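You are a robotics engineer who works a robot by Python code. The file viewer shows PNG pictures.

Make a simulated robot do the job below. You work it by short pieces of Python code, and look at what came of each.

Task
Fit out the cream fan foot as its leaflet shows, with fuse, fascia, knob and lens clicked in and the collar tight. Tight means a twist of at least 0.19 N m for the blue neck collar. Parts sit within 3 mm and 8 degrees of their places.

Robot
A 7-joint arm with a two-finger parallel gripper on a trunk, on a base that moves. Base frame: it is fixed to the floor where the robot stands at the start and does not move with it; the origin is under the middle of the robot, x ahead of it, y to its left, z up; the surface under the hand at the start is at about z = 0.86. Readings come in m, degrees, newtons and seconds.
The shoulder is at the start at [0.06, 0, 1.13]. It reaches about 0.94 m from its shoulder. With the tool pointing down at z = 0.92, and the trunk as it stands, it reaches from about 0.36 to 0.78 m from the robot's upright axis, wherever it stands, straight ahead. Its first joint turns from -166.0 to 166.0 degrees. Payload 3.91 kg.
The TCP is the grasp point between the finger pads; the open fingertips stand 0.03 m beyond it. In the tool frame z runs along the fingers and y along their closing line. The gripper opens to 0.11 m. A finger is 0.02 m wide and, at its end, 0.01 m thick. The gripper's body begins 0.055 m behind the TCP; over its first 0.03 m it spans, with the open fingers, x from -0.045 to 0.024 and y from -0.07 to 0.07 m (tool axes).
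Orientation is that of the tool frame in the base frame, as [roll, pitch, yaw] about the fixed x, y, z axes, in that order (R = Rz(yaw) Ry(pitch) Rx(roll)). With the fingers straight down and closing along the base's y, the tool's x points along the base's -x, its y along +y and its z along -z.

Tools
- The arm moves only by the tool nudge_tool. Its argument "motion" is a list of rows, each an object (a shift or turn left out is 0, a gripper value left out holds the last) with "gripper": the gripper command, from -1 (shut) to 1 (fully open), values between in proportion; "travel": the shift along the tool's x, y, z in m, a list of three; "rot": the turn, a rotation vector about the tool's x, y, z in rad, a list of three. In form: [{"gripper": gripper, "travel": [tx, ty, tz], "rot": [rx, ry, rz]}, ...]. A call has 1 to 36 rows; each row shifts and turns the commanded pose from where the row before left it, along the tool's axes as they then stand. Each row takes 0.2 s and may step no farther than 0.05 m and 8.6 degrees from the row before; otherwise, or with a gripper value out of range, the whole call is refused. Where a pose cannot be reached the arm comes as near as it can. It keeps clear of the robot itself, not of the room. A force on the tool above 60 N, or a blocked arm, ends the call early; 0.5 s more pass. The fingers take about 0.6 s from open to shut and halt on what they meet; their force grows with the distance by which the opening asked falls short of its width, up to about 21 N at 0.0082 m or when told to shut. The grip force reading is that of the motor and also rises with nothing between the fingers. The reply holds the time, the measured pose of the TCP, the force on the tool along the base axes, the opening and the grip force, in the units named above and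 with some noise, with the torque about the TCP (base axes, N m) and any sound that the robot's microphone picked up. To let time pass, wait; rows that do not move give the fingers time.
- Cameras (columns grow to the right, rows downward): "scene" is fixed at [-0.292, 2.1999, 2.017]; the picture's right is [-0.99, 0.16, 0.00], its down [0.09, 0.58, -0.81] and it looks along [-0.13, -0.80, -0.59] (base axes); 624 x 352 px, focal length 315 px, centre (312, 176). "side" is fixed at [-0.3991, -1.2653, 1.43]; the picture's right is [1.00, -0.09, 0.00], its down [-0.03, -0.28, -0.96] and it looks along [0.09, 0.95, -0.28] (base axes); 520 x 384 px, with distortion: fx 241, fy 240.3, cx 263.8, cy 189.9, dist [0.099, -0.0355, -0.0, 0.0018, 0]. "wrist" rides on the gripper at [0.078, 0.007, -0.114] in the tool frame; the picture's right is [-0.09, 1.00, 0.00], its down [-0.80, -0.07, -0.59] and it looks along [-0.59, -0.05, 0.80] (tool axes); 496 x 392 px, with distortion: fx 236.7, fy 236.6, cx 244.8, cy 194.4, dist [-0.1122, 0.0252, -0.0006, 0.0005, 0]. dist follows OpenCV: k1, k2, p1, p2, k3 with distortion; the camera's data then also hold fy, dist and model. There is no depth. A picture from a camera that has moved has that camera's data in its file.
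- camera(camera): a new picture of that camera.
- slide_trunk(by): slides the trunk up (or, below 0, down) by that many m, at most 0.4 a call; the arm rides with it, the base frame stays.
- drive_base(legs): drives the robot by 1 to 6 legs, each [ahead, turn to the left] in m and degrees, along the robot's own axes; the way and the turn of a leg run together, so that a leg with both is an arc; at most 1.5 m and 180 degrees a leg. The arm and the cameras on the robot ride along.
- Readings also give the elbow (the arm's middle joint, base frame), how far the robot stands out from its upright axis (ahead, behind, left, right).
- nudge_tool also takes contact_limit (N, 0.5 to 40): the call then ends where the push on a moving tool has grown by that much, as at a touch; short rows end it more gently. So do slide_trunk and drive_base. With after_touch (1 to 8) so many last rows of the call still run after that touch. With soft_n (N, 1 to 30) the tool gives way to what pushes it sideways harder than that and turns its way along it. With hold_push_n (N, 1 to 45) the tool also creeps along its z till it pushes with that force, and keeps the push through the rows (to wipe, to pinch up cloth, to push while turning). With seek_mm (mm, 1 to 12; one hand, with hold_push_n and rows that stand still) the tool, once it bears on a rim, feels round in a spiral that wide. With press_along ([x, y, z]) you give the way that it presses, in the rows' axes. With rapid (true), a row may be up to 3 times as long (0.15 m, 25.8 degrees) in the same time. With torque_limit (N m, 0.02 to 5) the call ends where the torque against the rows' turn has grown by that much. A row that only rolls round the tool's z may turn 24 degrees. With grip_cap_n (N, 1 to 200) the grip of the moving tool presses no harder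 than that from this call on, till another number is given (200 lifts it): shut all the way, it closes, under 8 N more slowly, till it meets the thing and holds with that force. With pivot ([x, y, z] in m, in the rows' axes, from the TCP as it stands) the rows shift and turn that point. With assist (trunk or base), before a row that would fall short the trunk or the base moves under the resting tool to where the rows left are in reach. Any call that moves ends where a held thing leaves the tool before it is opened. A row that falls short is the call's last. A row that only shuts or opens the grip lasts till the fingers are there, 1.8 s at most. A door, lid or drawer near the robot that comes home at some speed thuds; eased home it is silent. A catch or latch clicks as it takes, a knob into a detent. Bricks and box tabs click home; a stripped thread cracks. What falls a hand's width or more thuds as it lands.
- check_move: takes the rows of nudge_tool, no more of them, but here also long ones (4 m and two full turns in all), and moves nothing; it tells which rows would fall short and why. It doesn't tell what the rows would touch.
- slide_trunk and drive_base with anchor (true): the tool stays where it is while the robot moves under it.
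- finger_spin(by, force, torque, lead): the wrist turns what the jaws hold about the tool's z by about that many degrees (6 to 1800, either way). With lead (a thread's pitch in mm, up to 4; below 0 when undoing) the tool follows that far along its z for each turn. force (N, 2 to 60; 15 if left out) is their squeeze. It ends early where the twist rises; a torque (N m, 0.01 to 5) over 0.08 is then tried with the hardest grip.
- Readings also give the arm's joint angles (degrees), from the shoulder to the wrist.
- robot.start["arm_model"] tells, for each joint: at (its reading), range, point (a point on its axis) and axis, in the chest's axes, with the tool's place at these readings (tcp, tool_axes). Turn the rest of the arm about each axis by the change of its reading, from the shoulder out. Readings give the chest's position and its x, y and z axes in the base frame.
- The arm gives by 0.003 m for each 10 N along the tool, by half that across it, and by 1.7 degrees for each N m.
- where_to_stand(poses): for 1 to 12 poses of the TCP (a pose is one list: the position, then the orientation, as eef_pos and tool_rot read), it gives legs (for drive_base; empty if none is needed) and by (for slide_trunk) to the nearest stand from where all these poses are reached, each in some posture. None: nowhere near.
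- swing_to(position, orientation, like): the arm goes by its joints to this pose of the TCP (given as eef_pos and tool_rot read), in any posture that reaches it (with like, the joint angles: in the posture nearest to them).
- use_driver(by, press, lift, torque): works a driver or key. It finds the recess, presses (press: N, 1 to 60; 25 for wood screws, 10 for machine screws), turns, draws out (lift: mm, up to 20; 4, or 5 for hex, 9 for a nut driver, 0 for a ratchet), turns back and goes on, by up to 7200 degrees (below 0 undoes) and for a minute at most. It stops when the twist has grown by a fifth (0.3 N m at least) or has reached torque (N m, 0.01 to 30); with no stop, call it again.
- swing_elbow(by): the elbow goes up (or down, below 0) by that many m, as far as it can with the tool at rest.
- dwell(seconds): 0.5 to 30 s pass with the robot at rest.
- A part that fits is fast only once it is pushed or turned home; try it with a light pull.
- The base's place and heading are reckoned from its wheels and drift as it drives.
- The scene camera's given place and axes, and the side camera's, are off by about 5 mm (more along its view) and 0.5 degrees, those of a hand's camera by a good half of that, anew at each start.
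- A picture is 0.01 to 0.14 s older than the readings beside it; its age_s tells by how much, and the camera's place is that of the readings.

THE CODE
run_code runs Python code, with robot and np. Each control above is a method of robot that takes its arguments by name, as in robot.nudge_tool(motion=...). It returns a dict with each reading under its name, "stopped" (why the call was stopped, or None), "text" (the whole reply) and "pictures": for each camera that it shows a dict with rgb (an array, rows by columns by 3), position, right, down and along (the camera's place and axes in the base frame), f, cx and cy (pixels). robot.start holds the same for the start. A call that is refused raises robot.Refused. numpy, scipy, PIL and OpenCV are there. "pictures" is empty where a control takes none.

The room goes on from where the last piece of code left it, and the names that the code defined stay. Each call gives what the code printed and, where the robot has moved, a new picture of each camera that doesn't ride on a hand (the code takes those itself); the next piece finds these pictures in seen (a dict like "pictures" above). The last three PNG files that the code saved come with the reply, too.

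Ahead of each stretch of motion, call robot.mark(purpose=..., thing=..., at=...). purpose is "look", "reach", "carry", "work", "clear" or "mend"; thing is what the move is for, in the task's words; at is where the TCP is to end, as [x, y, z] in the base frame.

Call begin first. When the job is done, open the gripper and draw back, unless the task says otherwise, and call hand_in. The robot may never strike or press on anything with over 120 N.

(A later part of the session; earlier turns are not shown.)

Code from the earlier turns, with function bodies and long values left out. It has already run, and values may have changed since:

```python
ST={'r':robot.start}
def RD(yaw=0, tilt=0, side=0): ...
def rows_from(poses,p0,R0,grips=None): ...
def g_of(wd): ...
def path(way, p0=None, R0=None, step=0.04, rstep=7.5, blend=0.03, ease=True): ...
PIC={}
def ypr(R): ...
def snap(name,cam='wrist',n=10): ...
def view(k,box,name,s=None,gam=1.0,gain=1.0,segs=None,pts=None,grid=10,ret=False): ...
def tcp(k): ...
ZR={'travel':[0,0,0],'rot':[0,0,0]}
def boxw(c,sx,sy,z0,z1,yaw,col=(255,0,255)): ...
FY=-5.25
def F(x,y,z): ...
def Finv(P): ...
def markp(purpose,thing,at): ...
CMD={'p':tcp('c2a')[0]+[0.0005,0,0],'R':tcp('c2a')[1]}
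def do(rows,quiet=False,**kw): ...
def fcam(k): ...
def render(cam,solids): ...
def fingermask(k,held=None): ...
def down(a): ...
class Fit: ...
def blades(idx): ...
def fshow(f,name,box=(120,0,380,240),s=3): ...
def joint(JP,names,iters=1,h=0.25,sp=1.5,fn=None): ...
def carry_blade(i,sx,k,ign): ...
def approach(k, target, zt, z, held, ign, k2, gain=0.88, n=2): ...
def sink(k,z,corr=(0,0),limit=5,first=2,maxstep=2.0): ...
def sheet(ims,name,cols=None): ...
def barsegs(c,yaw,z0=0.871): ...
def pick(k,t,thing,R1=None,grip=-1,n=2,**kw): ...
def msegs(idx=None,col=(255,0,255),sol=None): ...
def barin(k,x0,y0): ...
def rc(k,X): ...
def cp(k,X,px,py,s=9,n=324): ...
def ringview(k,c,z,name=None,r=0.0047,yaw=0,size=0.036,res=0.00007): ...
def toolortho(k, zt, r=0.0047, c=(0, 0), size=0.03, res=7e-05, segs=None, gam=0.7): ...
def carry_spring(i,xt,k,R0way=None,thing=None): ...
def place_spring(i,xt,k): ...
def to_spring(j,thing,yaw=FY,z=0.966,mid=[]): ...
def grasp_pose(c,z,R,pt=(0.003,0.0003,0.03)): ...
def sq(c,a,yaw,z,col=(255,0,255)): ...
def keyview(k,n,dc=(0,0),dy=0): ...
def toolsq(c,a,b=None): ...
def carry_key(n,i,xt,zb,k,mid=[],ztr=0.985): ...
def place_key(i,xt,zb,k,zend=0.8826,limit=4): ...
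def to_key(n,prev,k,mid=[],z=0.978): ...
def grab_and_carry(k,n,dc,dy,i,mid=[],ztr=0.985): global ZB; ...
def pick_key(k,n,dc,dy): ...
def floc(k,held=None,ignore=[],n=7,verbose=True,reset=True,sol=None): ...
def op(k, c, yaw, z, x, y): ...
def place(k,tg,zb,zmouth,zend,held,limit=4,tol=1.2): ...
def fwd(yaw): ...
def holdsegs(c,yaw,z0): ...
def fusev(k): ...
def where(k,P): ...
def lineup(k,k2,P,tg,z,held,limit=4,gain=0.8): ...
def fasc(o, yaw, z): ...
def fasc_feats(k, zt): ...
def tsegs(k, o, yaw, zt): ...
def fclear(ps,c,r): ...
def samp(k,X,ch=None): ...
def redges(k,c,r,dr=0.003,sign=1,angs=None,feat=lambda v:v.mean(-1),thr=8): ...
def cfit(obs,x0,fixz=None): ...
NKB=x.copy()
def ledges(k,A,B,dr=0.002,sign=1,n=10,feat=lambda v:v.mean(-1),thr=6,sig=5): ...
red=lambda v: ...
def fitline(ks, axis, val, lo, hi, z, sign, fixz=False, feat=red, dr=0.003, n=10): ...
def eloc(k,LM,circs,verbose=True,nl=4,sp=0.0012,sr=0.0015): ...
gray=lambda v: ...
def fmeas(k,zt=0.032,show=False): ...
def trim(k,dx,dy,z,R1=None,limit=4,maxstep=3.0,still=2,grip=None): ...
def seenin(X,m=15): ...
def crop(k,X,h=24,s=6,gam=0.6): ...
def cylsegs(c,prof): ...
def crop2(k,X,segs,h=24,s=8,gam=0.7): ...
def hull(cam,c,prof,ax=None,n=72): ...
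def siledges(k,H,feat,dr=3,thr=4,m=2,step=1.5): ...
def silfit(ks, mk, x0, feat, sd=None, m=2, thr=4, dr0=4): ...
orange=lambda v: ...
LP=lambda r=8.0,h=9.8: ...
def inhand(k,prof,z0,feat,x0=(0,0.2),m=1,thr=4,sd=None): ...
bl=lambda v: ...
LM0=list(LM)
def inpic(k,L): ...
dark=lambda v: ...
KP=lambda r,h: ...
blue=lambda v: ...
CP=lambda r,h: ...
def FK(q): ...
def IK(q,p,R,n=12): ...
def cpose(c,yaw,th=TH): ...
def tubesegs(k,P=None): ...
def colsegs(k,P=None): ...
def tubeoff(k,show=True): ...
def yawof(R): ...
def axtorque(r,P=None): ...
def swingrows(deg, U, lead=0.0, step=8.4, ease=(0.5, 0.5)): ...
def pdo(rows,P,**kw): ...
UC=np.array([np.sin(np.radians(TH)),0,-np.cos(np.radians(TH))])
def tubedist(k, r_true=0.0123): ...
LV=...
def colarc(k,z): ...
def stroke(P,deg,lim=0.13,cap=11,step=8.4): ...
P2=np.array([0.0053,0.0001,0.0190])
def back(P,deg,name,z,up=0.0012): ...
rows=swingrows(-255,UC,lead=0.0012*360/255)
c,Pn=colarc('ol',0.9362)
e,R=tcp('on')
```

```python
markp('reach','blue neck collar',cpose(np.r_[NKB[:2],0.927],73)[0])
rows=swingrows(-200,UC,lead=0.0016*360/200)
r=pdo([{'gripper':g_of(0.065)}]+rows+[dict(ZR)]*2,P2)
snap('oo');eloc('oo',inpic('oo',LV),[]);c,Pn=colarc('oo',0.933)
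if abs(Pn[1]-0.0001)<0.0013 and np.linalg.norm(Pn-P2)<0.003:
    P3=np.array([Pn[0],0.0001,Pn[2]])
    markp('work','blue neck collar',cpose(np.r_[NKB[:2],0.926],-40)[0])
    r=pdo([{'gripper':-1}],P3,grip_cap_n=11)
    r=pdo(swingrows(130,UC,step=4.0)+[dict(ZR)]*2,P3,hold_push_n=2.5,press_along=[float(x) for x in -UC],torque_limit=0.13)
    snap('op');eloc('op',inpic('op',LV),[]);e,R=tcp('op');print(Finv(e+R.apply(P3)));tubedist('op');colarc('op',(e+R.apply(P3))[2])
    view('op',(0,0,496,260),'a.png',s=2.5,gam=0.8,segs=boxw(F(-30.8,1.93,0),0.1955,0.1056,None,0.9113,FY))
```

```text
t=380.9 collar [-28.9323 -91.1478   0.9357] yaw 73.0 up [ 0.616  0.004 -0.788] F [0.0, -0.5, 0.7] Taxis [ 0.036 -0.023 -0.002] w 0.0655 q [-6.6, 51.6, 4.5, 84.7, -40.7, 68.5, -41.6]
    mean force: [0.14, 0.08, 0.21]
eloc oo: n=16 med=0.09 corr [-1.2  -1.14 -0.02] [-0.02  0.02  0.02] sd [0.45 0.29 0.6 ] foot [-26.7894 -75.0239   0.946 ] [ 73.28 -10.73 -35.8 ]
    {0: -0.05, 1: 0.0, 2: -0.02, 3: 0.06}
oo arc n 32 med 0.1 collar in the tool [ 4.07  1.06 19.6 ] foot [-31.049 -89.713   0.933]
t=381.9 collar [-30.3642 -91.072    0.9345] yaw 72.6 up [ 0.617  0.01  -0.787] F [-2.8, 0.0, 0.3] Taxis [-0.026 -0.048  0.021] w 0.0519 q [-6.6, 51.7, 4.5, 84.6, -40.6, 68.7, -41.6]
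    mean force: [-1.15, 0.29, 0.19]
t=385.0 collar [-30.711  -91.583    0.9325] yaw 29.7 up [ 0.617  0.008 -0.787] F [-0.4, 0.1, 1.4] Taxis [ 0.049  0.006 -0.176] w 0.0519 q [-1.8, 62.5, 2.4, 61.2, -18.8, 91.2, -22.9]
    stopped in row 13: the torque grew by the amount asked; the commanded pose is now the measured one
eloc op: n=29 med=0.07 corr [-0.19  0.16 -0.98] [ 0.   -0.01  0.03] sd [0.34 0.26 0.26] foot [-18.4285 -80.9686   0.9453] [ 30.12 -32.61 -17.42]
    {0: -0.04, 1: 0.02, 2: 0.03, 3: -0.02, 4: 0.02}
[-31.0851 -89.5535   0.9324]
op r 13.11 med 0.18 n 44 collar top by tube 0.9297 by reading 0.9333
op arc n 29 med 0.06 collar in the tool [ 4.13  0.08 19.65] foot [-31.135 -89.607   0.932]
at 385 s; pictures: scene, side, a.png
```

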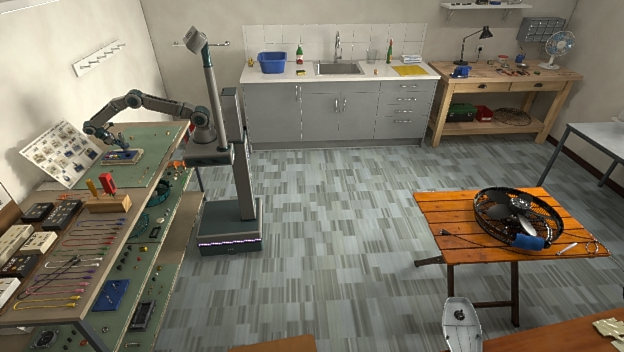

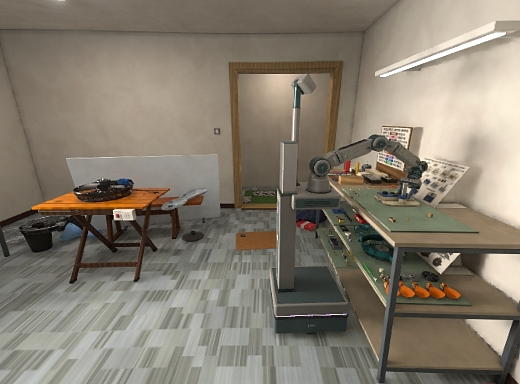

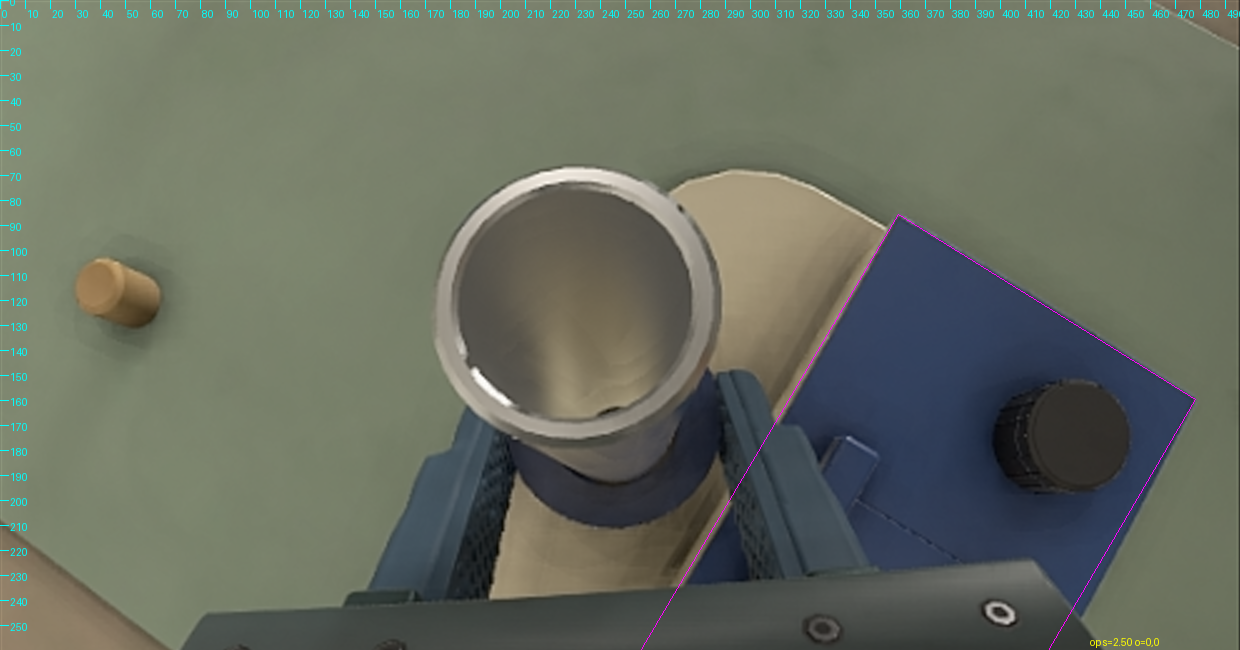

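```python
def tstep(deg,n,lim):
    rows=[{'travel':[0,0,0],'rot':[float(x) for x in -UC*np.radians(deg/n)]} for i in range(n)]+[dict(ZR)]*2
    return pdo(rows,P3,torque_limit=lim)
r=tstep(1.2,3,0.5)
```

```text
t=386.0 collar [-30.6849 -91.5918   0.9324] yaw 29.4 up [ 0.618  0.01  -0.786] F [-0.5, 0.9, 3.1] Taxis [-0.009  0.012  0.146] w 0.0519 q [-1.8, 62.7, 2.4, 61.0, -18.7, 91.4, -22.8]
    mean force: [-0.83, 1.12, 3.08]
at 386 s; pictures: scene, side
```

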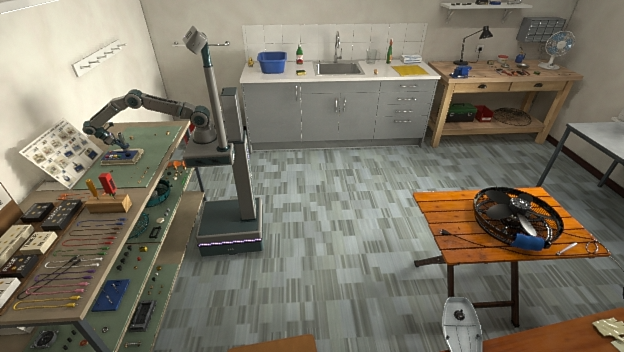

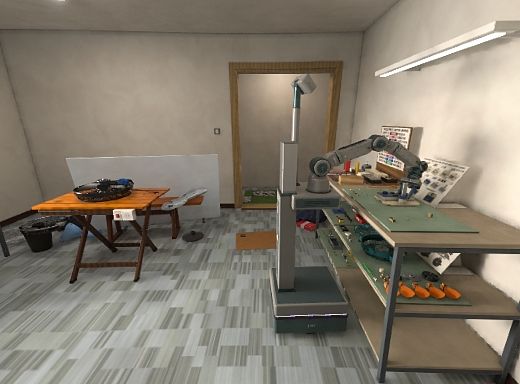

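```python
r=tstep(0.6,2,0.3)
```

```text
t=386.9 collar [-30.6642 -91.5895   0.9324] yaw 28.8 up [ 0.62   0.008 -0.785] F [-0.9, 1.2, 3.6] Taxis [ 0.061 -0.04   0.253] w 0.0519 q [-1.7, 62.8, 2.4, 60.6, -18.4, 91.7, -22.5]
    mean force: [-0.58, 0.04, 3.01]
at 387 s; pictures: scene, side
```

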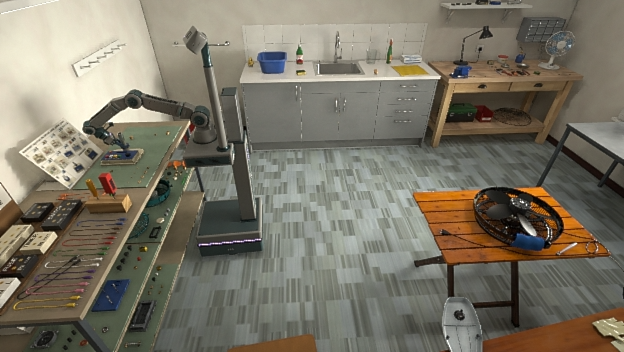

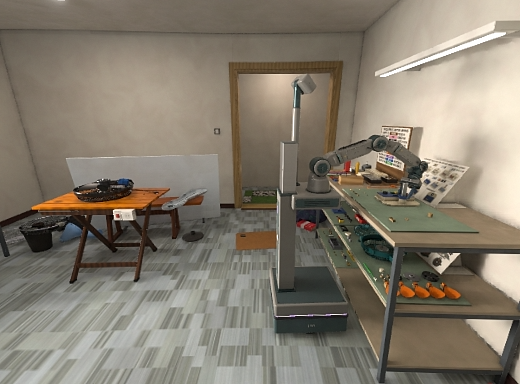

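```python
def tavg(n=4):
    T=[]
    for i in range(n):
        r=robot.dwell(seconds=0.5);ST['r']=r;T.append(axtorque(r,P3)[2])
    print(np.round(T,3),np.mean(T).round(3),r['text'].count('heard'));return np.mean(T)
T=tavg(4)
snap('oq');eloc('oq',inpic('oq',LV),[]);
```

```text
[0.164 0.193 0.183 0.141] 0.17 0
eloc oq: n=29 med=0.12 corr [-1.85 -0.41 -1.77] [0.01 0.01 0.05] sd [0.34 0.26 0.3 ] foot [-18.5502 -81.3203   0.9454] [ 29.03 -33.08 -16.81]
    {0: -0.31, 1: -0.12, 2: 0.05, 3: -0.01, 4: 0.0}
at 389 s; pictures: scene, side
```

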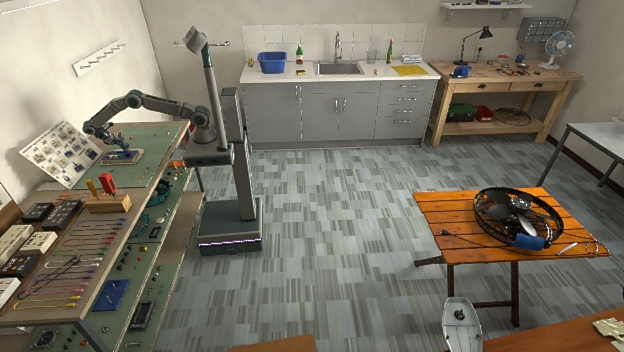

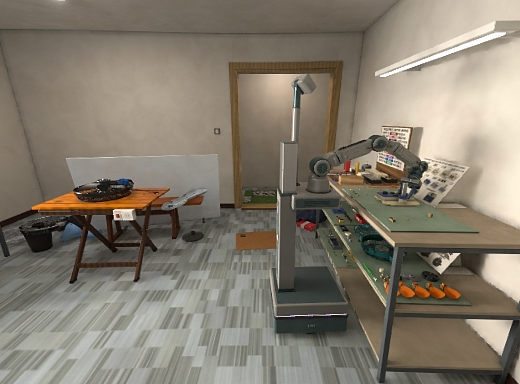

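```python
rows=[{'gripper':-1}]+[{'travel':[0,0,0],'rot':[float(x) for x in -UC*np.radians(0.3)]} for i in range(3)]+[dict(ZR)]*2
r=pdo(rows,P3,torque_limit=0.3,grip_cap_n=200);print(r['finger_force'])
T=tavg(2)
```

```text
t=390.2 collar [-30.6483 -91.581    0.9324] yaw 28.1 up [ 0.618  0.01  -0.786] F [-0.6, 0.0, 0.2] Taxis [-0.049 -0.     0.234] w 0.0518 q [-1.5, 63.0, 2.4, 60.3, -18.0, 92.0, -22.1]
    mean force: [-0.72, 0.01, 0.42]
20.9
[0.238 0.195] 0.216 0
at 391 s; pictures: scene, side
```

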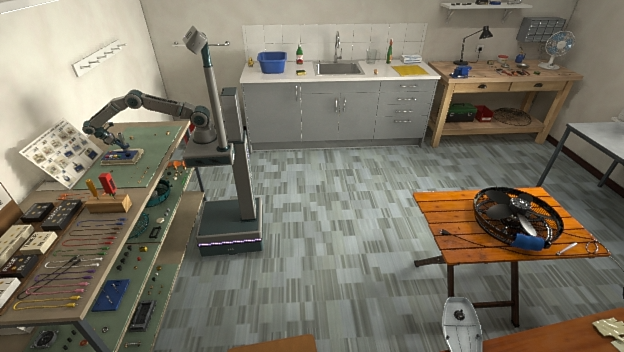

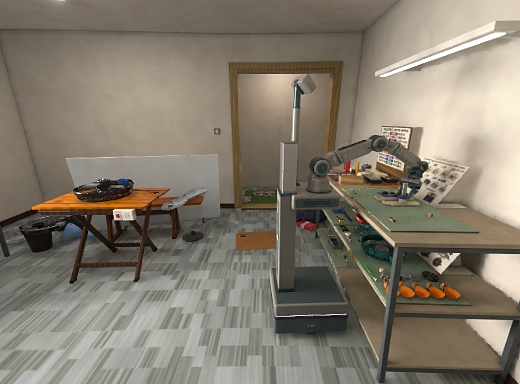

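```python
r=tstep(1.6,4,0.16)
T=tavg(2)
snap('or')
for k in ('op','oq','or'):
    eloc(k,inpic(k,LV),[],sr=0.02,sp=0.002,verbose=False);e,R=tcp(k);e0,R0=PIC[k]['tcp']
    print(k,'yaw by the foot',yawof(R).round(2),'by reading',yawof(R0).round(2))
view('or',(0,0,496,260),'a.png',s=2.5,gam=0.8,segs=boxw(F(-30.8,1.93,0),0.1955,0.1056,None,0.9113,FY))
```

```text
t=392.5 collar [-29.7141 -91.1314   0.9324] yaw 26.2 up [ 0.618  0.011 -0.786] F [-0.9, 1.5, 0.5] Taxis [-0.006  0.001  0.237] w 0.0518 q [-1.2, 63.3, 2.3, 59.6, -17.1, 92.7, -21.1]
    mean force: [-0.7, 0.94, -0.11]
[0.248 0.183] 0.215 0
op yaw by the foot 29.76 by reading 29.69
oq yaw by the foot 28.74 by reading 28.55
or yaw by the foot 26.32 by reading 26.13
at 394 s; pictures: scene, side, a.png
```

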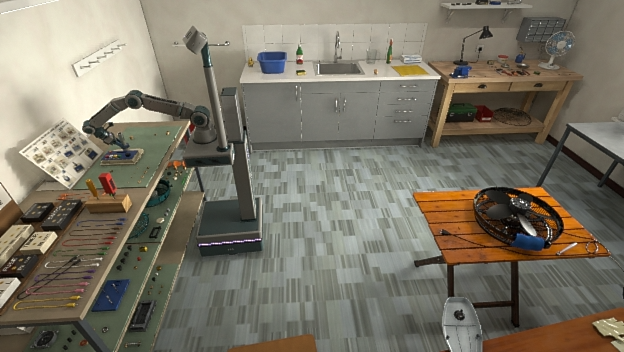

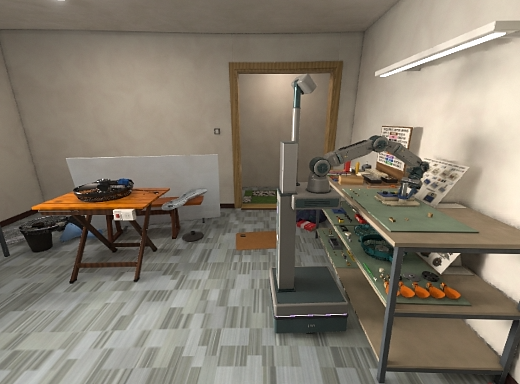

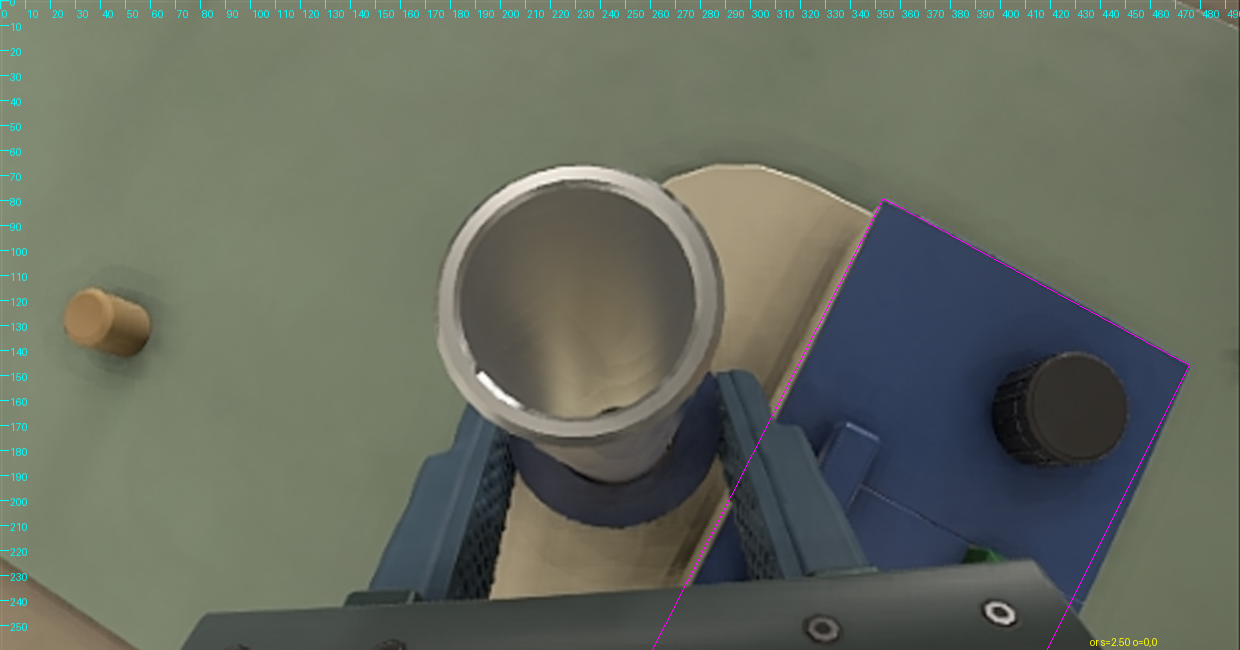

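```python
r=tstep(6.0,8,0.16)
T=tavg(3)
snap('os');k='os'
eloc(k,inpic(k,LV),[],sr=0.02,sp=0.002,verbose=False);e,R=tcp(k);e0,R0=PIC[k]['tcp'];print(k,'yaw by the foot',yawof(R).round(2),'by reading',yawof(R0).round(2),Finv(e+R.apply(P3)))
```

```text
t=397.2 collar [-30.2663 -90.1613   0.934 ] yaw 20.5 up [ 0.617  0.011 -0.787] F [-1.4, 0.3, 0.1] Taxis [ 0.017 -0.06   0.292] w 0.0518 q [-0.2, 64.4, 2.1, 57.3, -14.3, 94.8, -17.7]
    mean force: [-0.84, 0.47, 0.56]
[0.275 0.257 0.273] 0.268 0
os yaw by the foot 20.57 by reading 20.38 [-30.5136 -89.5889   0.9342]
at 399 s; pictures: scene, side
```

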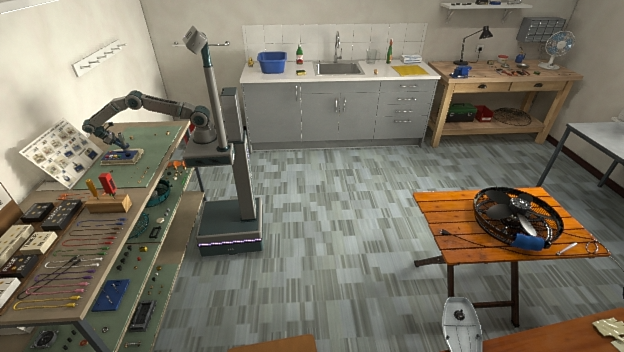

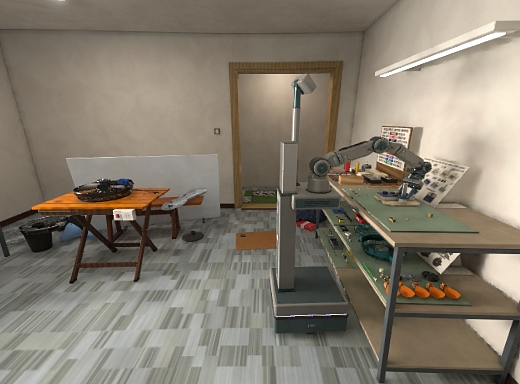

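```python
e0,R0=CMD['p'].copy(),CMD['R']
way=[(e0+[0,0,0.125],R0),(np.array([0.625,0.21,1.115]),RD(10,-20)),(np.array([0.555,0.235,1.115]),RD(FY,6))]
ps=path(way,e0,R0,0.028,7,0.012)
for p,R in ps:
    tips=np.array([p+R.apply([x,y,0.03]) for x in (-0.01,0.01) for y in (-0.035,0.035)]);print(p.round(3),ypr(R).round(0),tips[:,2].min().round(3),((p+R.apply(P3))-np.r_[NKB[:2],0]).round(3))
j=next(i for i,q in enumerate(ps) if q[0][2]>1.075)
gs=[g_of(0.066) if i<=j else 1.0 for i in range(len(ps))]
rows=rows_from(ps,e0,R0,gs)+[dict(ZR)]*3
print(robot.check_move(motion=rows)['text'])
```

```text
[0.663 0.19  0.96 ] [ 21. -36. -12.] 0.93 [ 0.001 -0.     0.947]
[0.663 0.19  0.986] [ 21. -36. -12.] 0.956 [ 0.001 -0.     0.973]
[0.663 0.19  1.012] [ 21. -36. -12.] 0.982 [ 0.001 -0.     0.999]
[0.663 0.19  1.038] [ 21. -36. -12.] 1.007 [ 0.001 -0.     1.025]
[0.663 0.19  1.063] [ 21. -36. -12.] 1.033 [ 0.001 -0.     1.05 ]
[0.655 0.194 1.081] [ 18. -32. -10.] 1.05 [-0.007  0.005  1.067]
[0.643 0.201 1.094] [ 15. -28.  -7.] 1.063 [-0.017  0.012  1.079]
[0.632 0.207 1.108] [ 12. -23.  -5.] 1.076 [-0.028  0.019  1.091]
[0.618 0.212 1.115] [  8. -17.  -3.] 1.083 [-0.039  0.025  1.098]
[0.603 0.218 1.115] [  5. -12.  -2.] 1.083 [-0.053  0.031  1.097]
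[0.588 0.223 1.115] [ 2. -6. -1.] 1.084 [-0.066  0.037  1.096]
[0.573 0.229 1.115] [-1. -1. -1.] 1.084 [-0.079  0.043  1.095]
[0.56  0.233 1.115] [-4.  4. -1.] 1.084 [-0.09   0.048  1.095]
[0.555 0.235 1.115] [-5.  6. -1.] 1.084 [-0.095  0.05   1.095]
every row is in reach
at 399 s; pictures: scene, side
```

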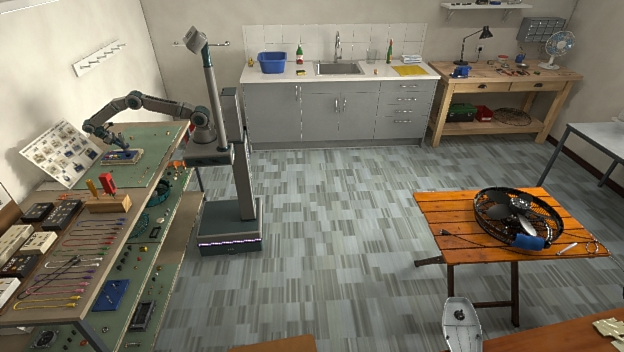

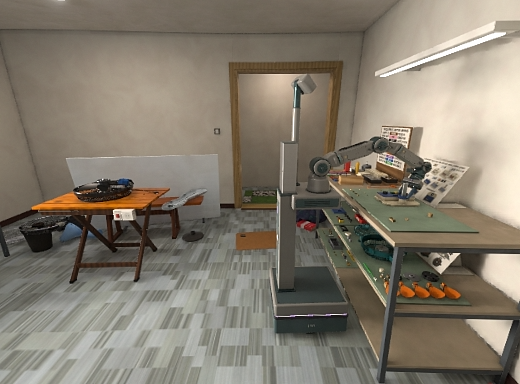

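```python
markp('clear','blue neck collar',way[-1][0])
r=do([{'gripper':g_of(0.066)}]+rows)
snap('z1');view('z1',(90,20,400,250),'a.png',s=4.5,gam=0.8,grid=50)
snap('zs','side');snap('zc','scene')
```

```text
t=402.7 pos=[0.5563 0.2357 1.1145] ypr=[-5.91  6.17 -0.96] F=[0.1, 0.3, 0.6] T=[0.0, -0.01, 0.0] w=0.1098 grip=0.0 | act-cmd [ 1.3  0.7 -0.5] [-0.34 -0.21 -0.7 ]
    mean force: [-0.05, 0.37, -0.01]
at 403 s; pictures: scene, side, a.png
```

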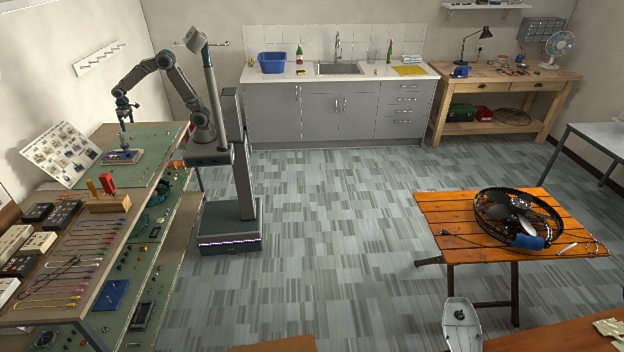

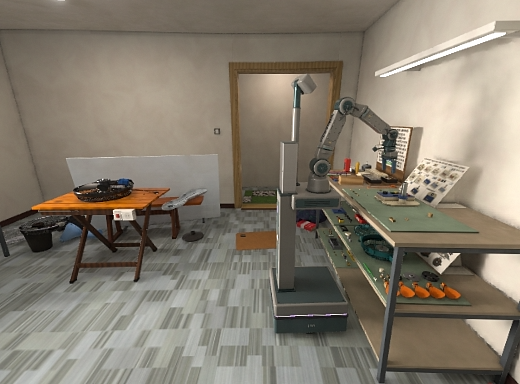

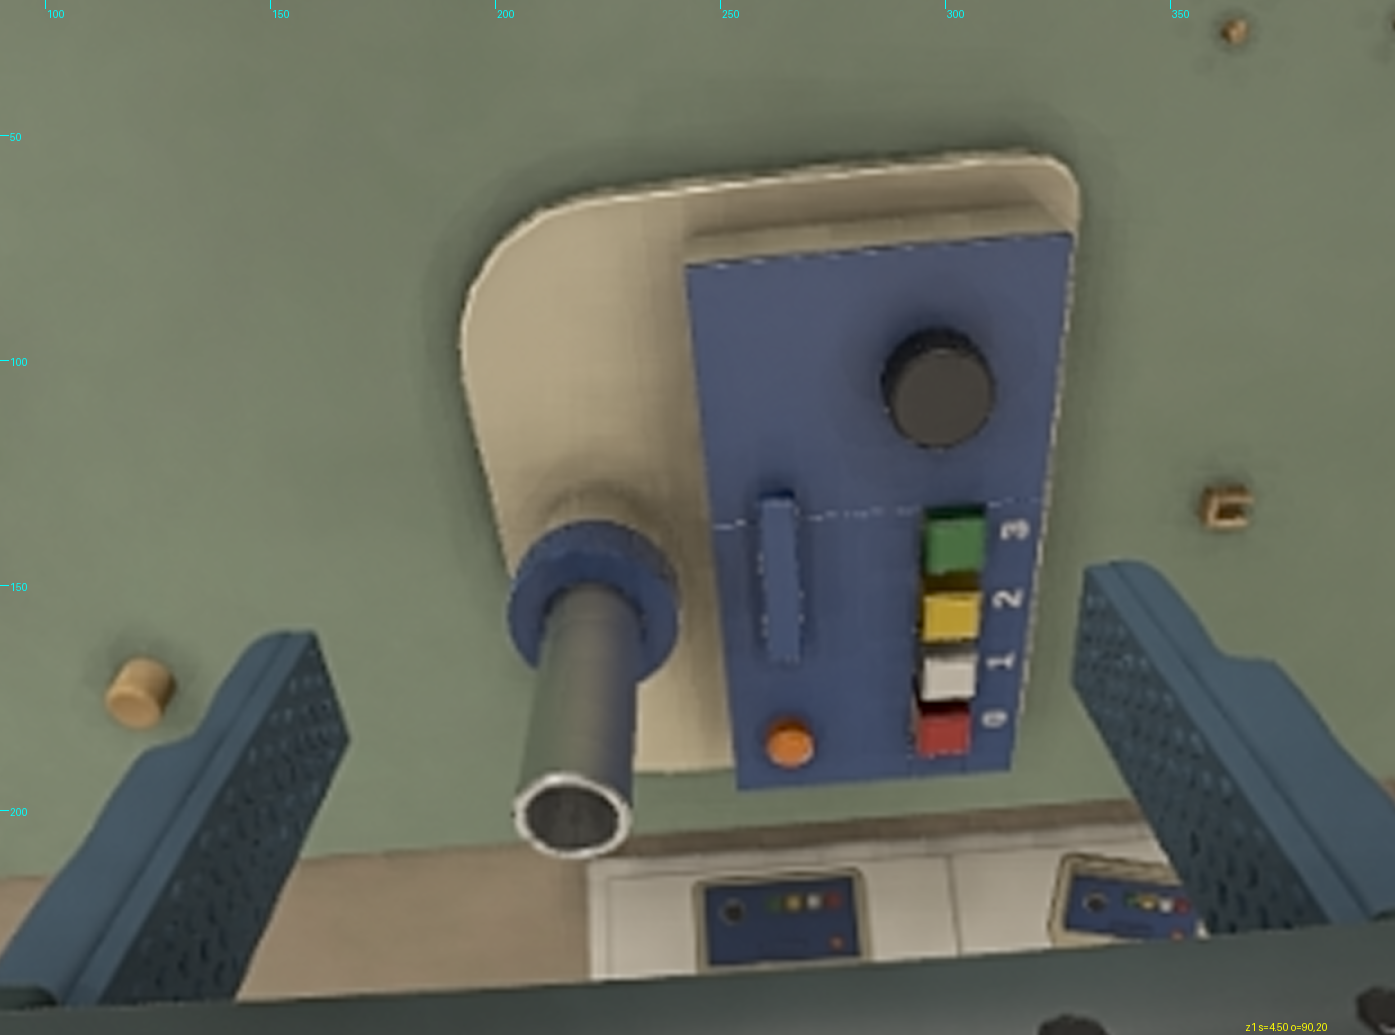

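```python
eloc('z1',inpic('z1',LV[:1]+LV[1:2]+LV[3:]+LM0[1:]),[]);eloc('og',inpic('og',LV),[],verbose=False)
l0=F(39,-30.1,0.9225)
x=silfit(['om','on','ok','oh','z1'],lambda k,x:(x[:3]/1e3,LP(7.8,x[3]),None),list(l0*1e3)+[11],orange,m=1);print('lens',Finv(x[:3]/1e3),'head bottom',(x[2]-x[3]).round(1),'plate 911.3')
k0=F(-91.05,17.8,0.9275)
x=silfit(['or','on','ok','z1'],lambda k,x:(x[:3]/1e3,KP(14.9,x[3]),None),list(k0*1e3)+[15.5],lambda v:-v[...,2],m=1);print('knob',Finv(x[:3]/1e3),'bottom',(x[2]-x[3]).round(1))
sg=sum([boxw(F(x_,26.07,0),0.017,0.017,None,0.9215,FY) for x_ in (-39,-13,13,39)],[])
sg2=cylsegs(NKB[:3],[(26.8,0.9324),(26.8,0.9137),(14.8,1.0213)])
sheet([view('om',(310,20,470,170),None,s=4,gam=0.8,segs=sg,ret=True,grid=50),view('z1',(180,80,340,230),None,s=4,gam=0.8,segs=sg+sg2,ret=True,grid=50)],'a.png',2)
a=view('zs',(340,150,480,250),None,s=5,gam=0.9,ret=True,grid=50);b=view('zc',(10,110,200,230),None,s=4.15,gam=0.9,ret=True,grid=50);sheet([a,b],'b.png',2)
```

```text
eloc z1: n=80 med=0.25 corr [0.11 0.04 0.23] [0.02 0.09 0.  ] sd [0.32 0.4  0.31] foot [-126.7953  -47.6717    1.1145] [-5.93  6.12 -0.97]
    {0: -0.13, 1: 0.18, 2: -0.41, 3: -0.04, 4: 0.34, 5: -0.07, 6: 0.05, 7: 0.07, 8: 0.17, 9: -0.18, 10: -0.1, 11: 0.15}
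silfit [722.81 238.73 923.81  10.56] n {'om': 55, 'on': 53, 'ok': 52, 'oh': 50, 'z1': 22} med 0.2
lens [ 38.5487 -30.0483   0.9238] head bottom 913.2 plate 911.3
silfit [598.15 298.3  928.06  15.88] n {'or': 107, 'on': 99, 'ok': 97, 'z1': 55} med 0.3
knob [-91.0392  17.8699   0.9281] bottom 912.2
at 403 s; pictures: a.png, b.png
```

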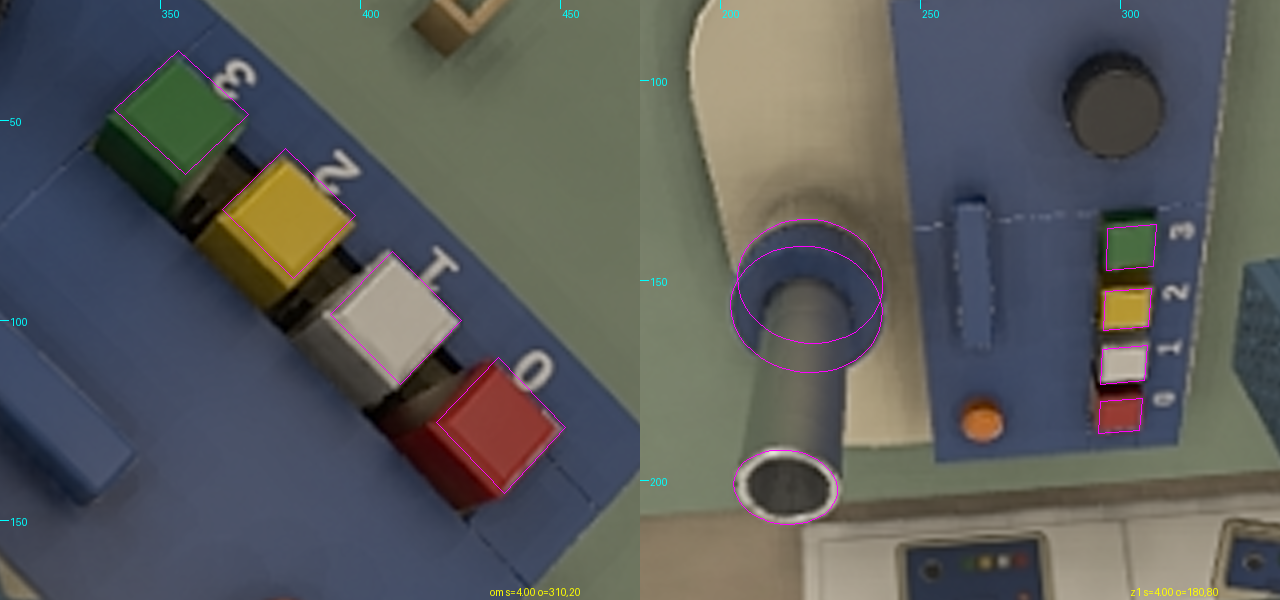

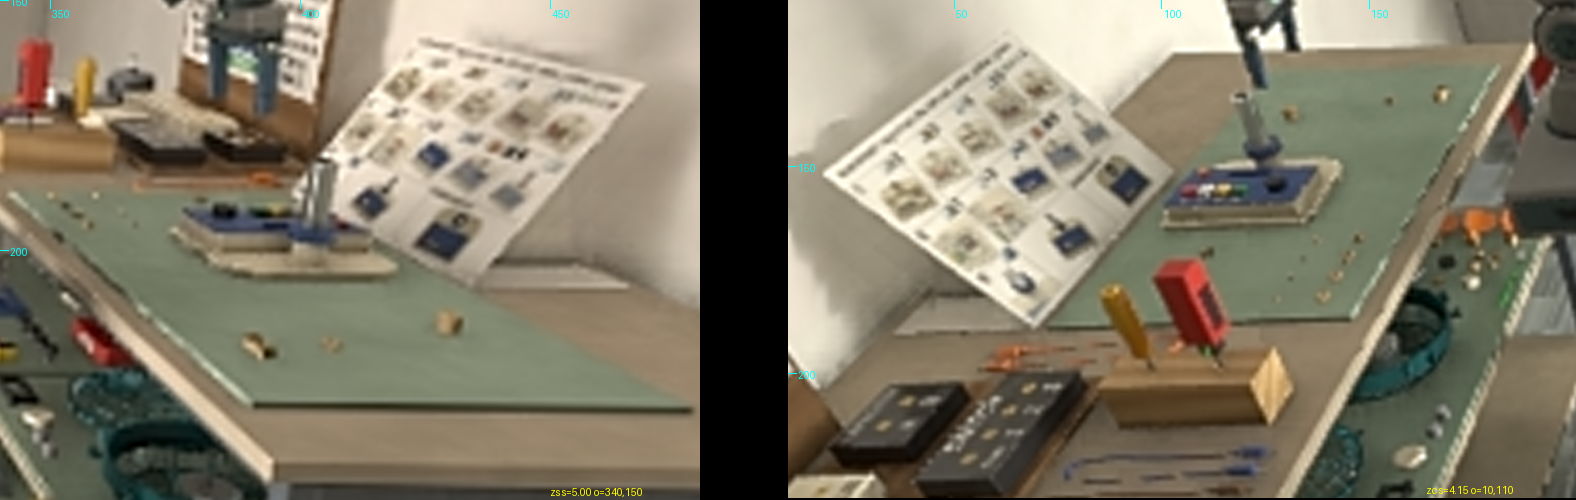

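Request:
hand_in()

```text
Handed in.
```

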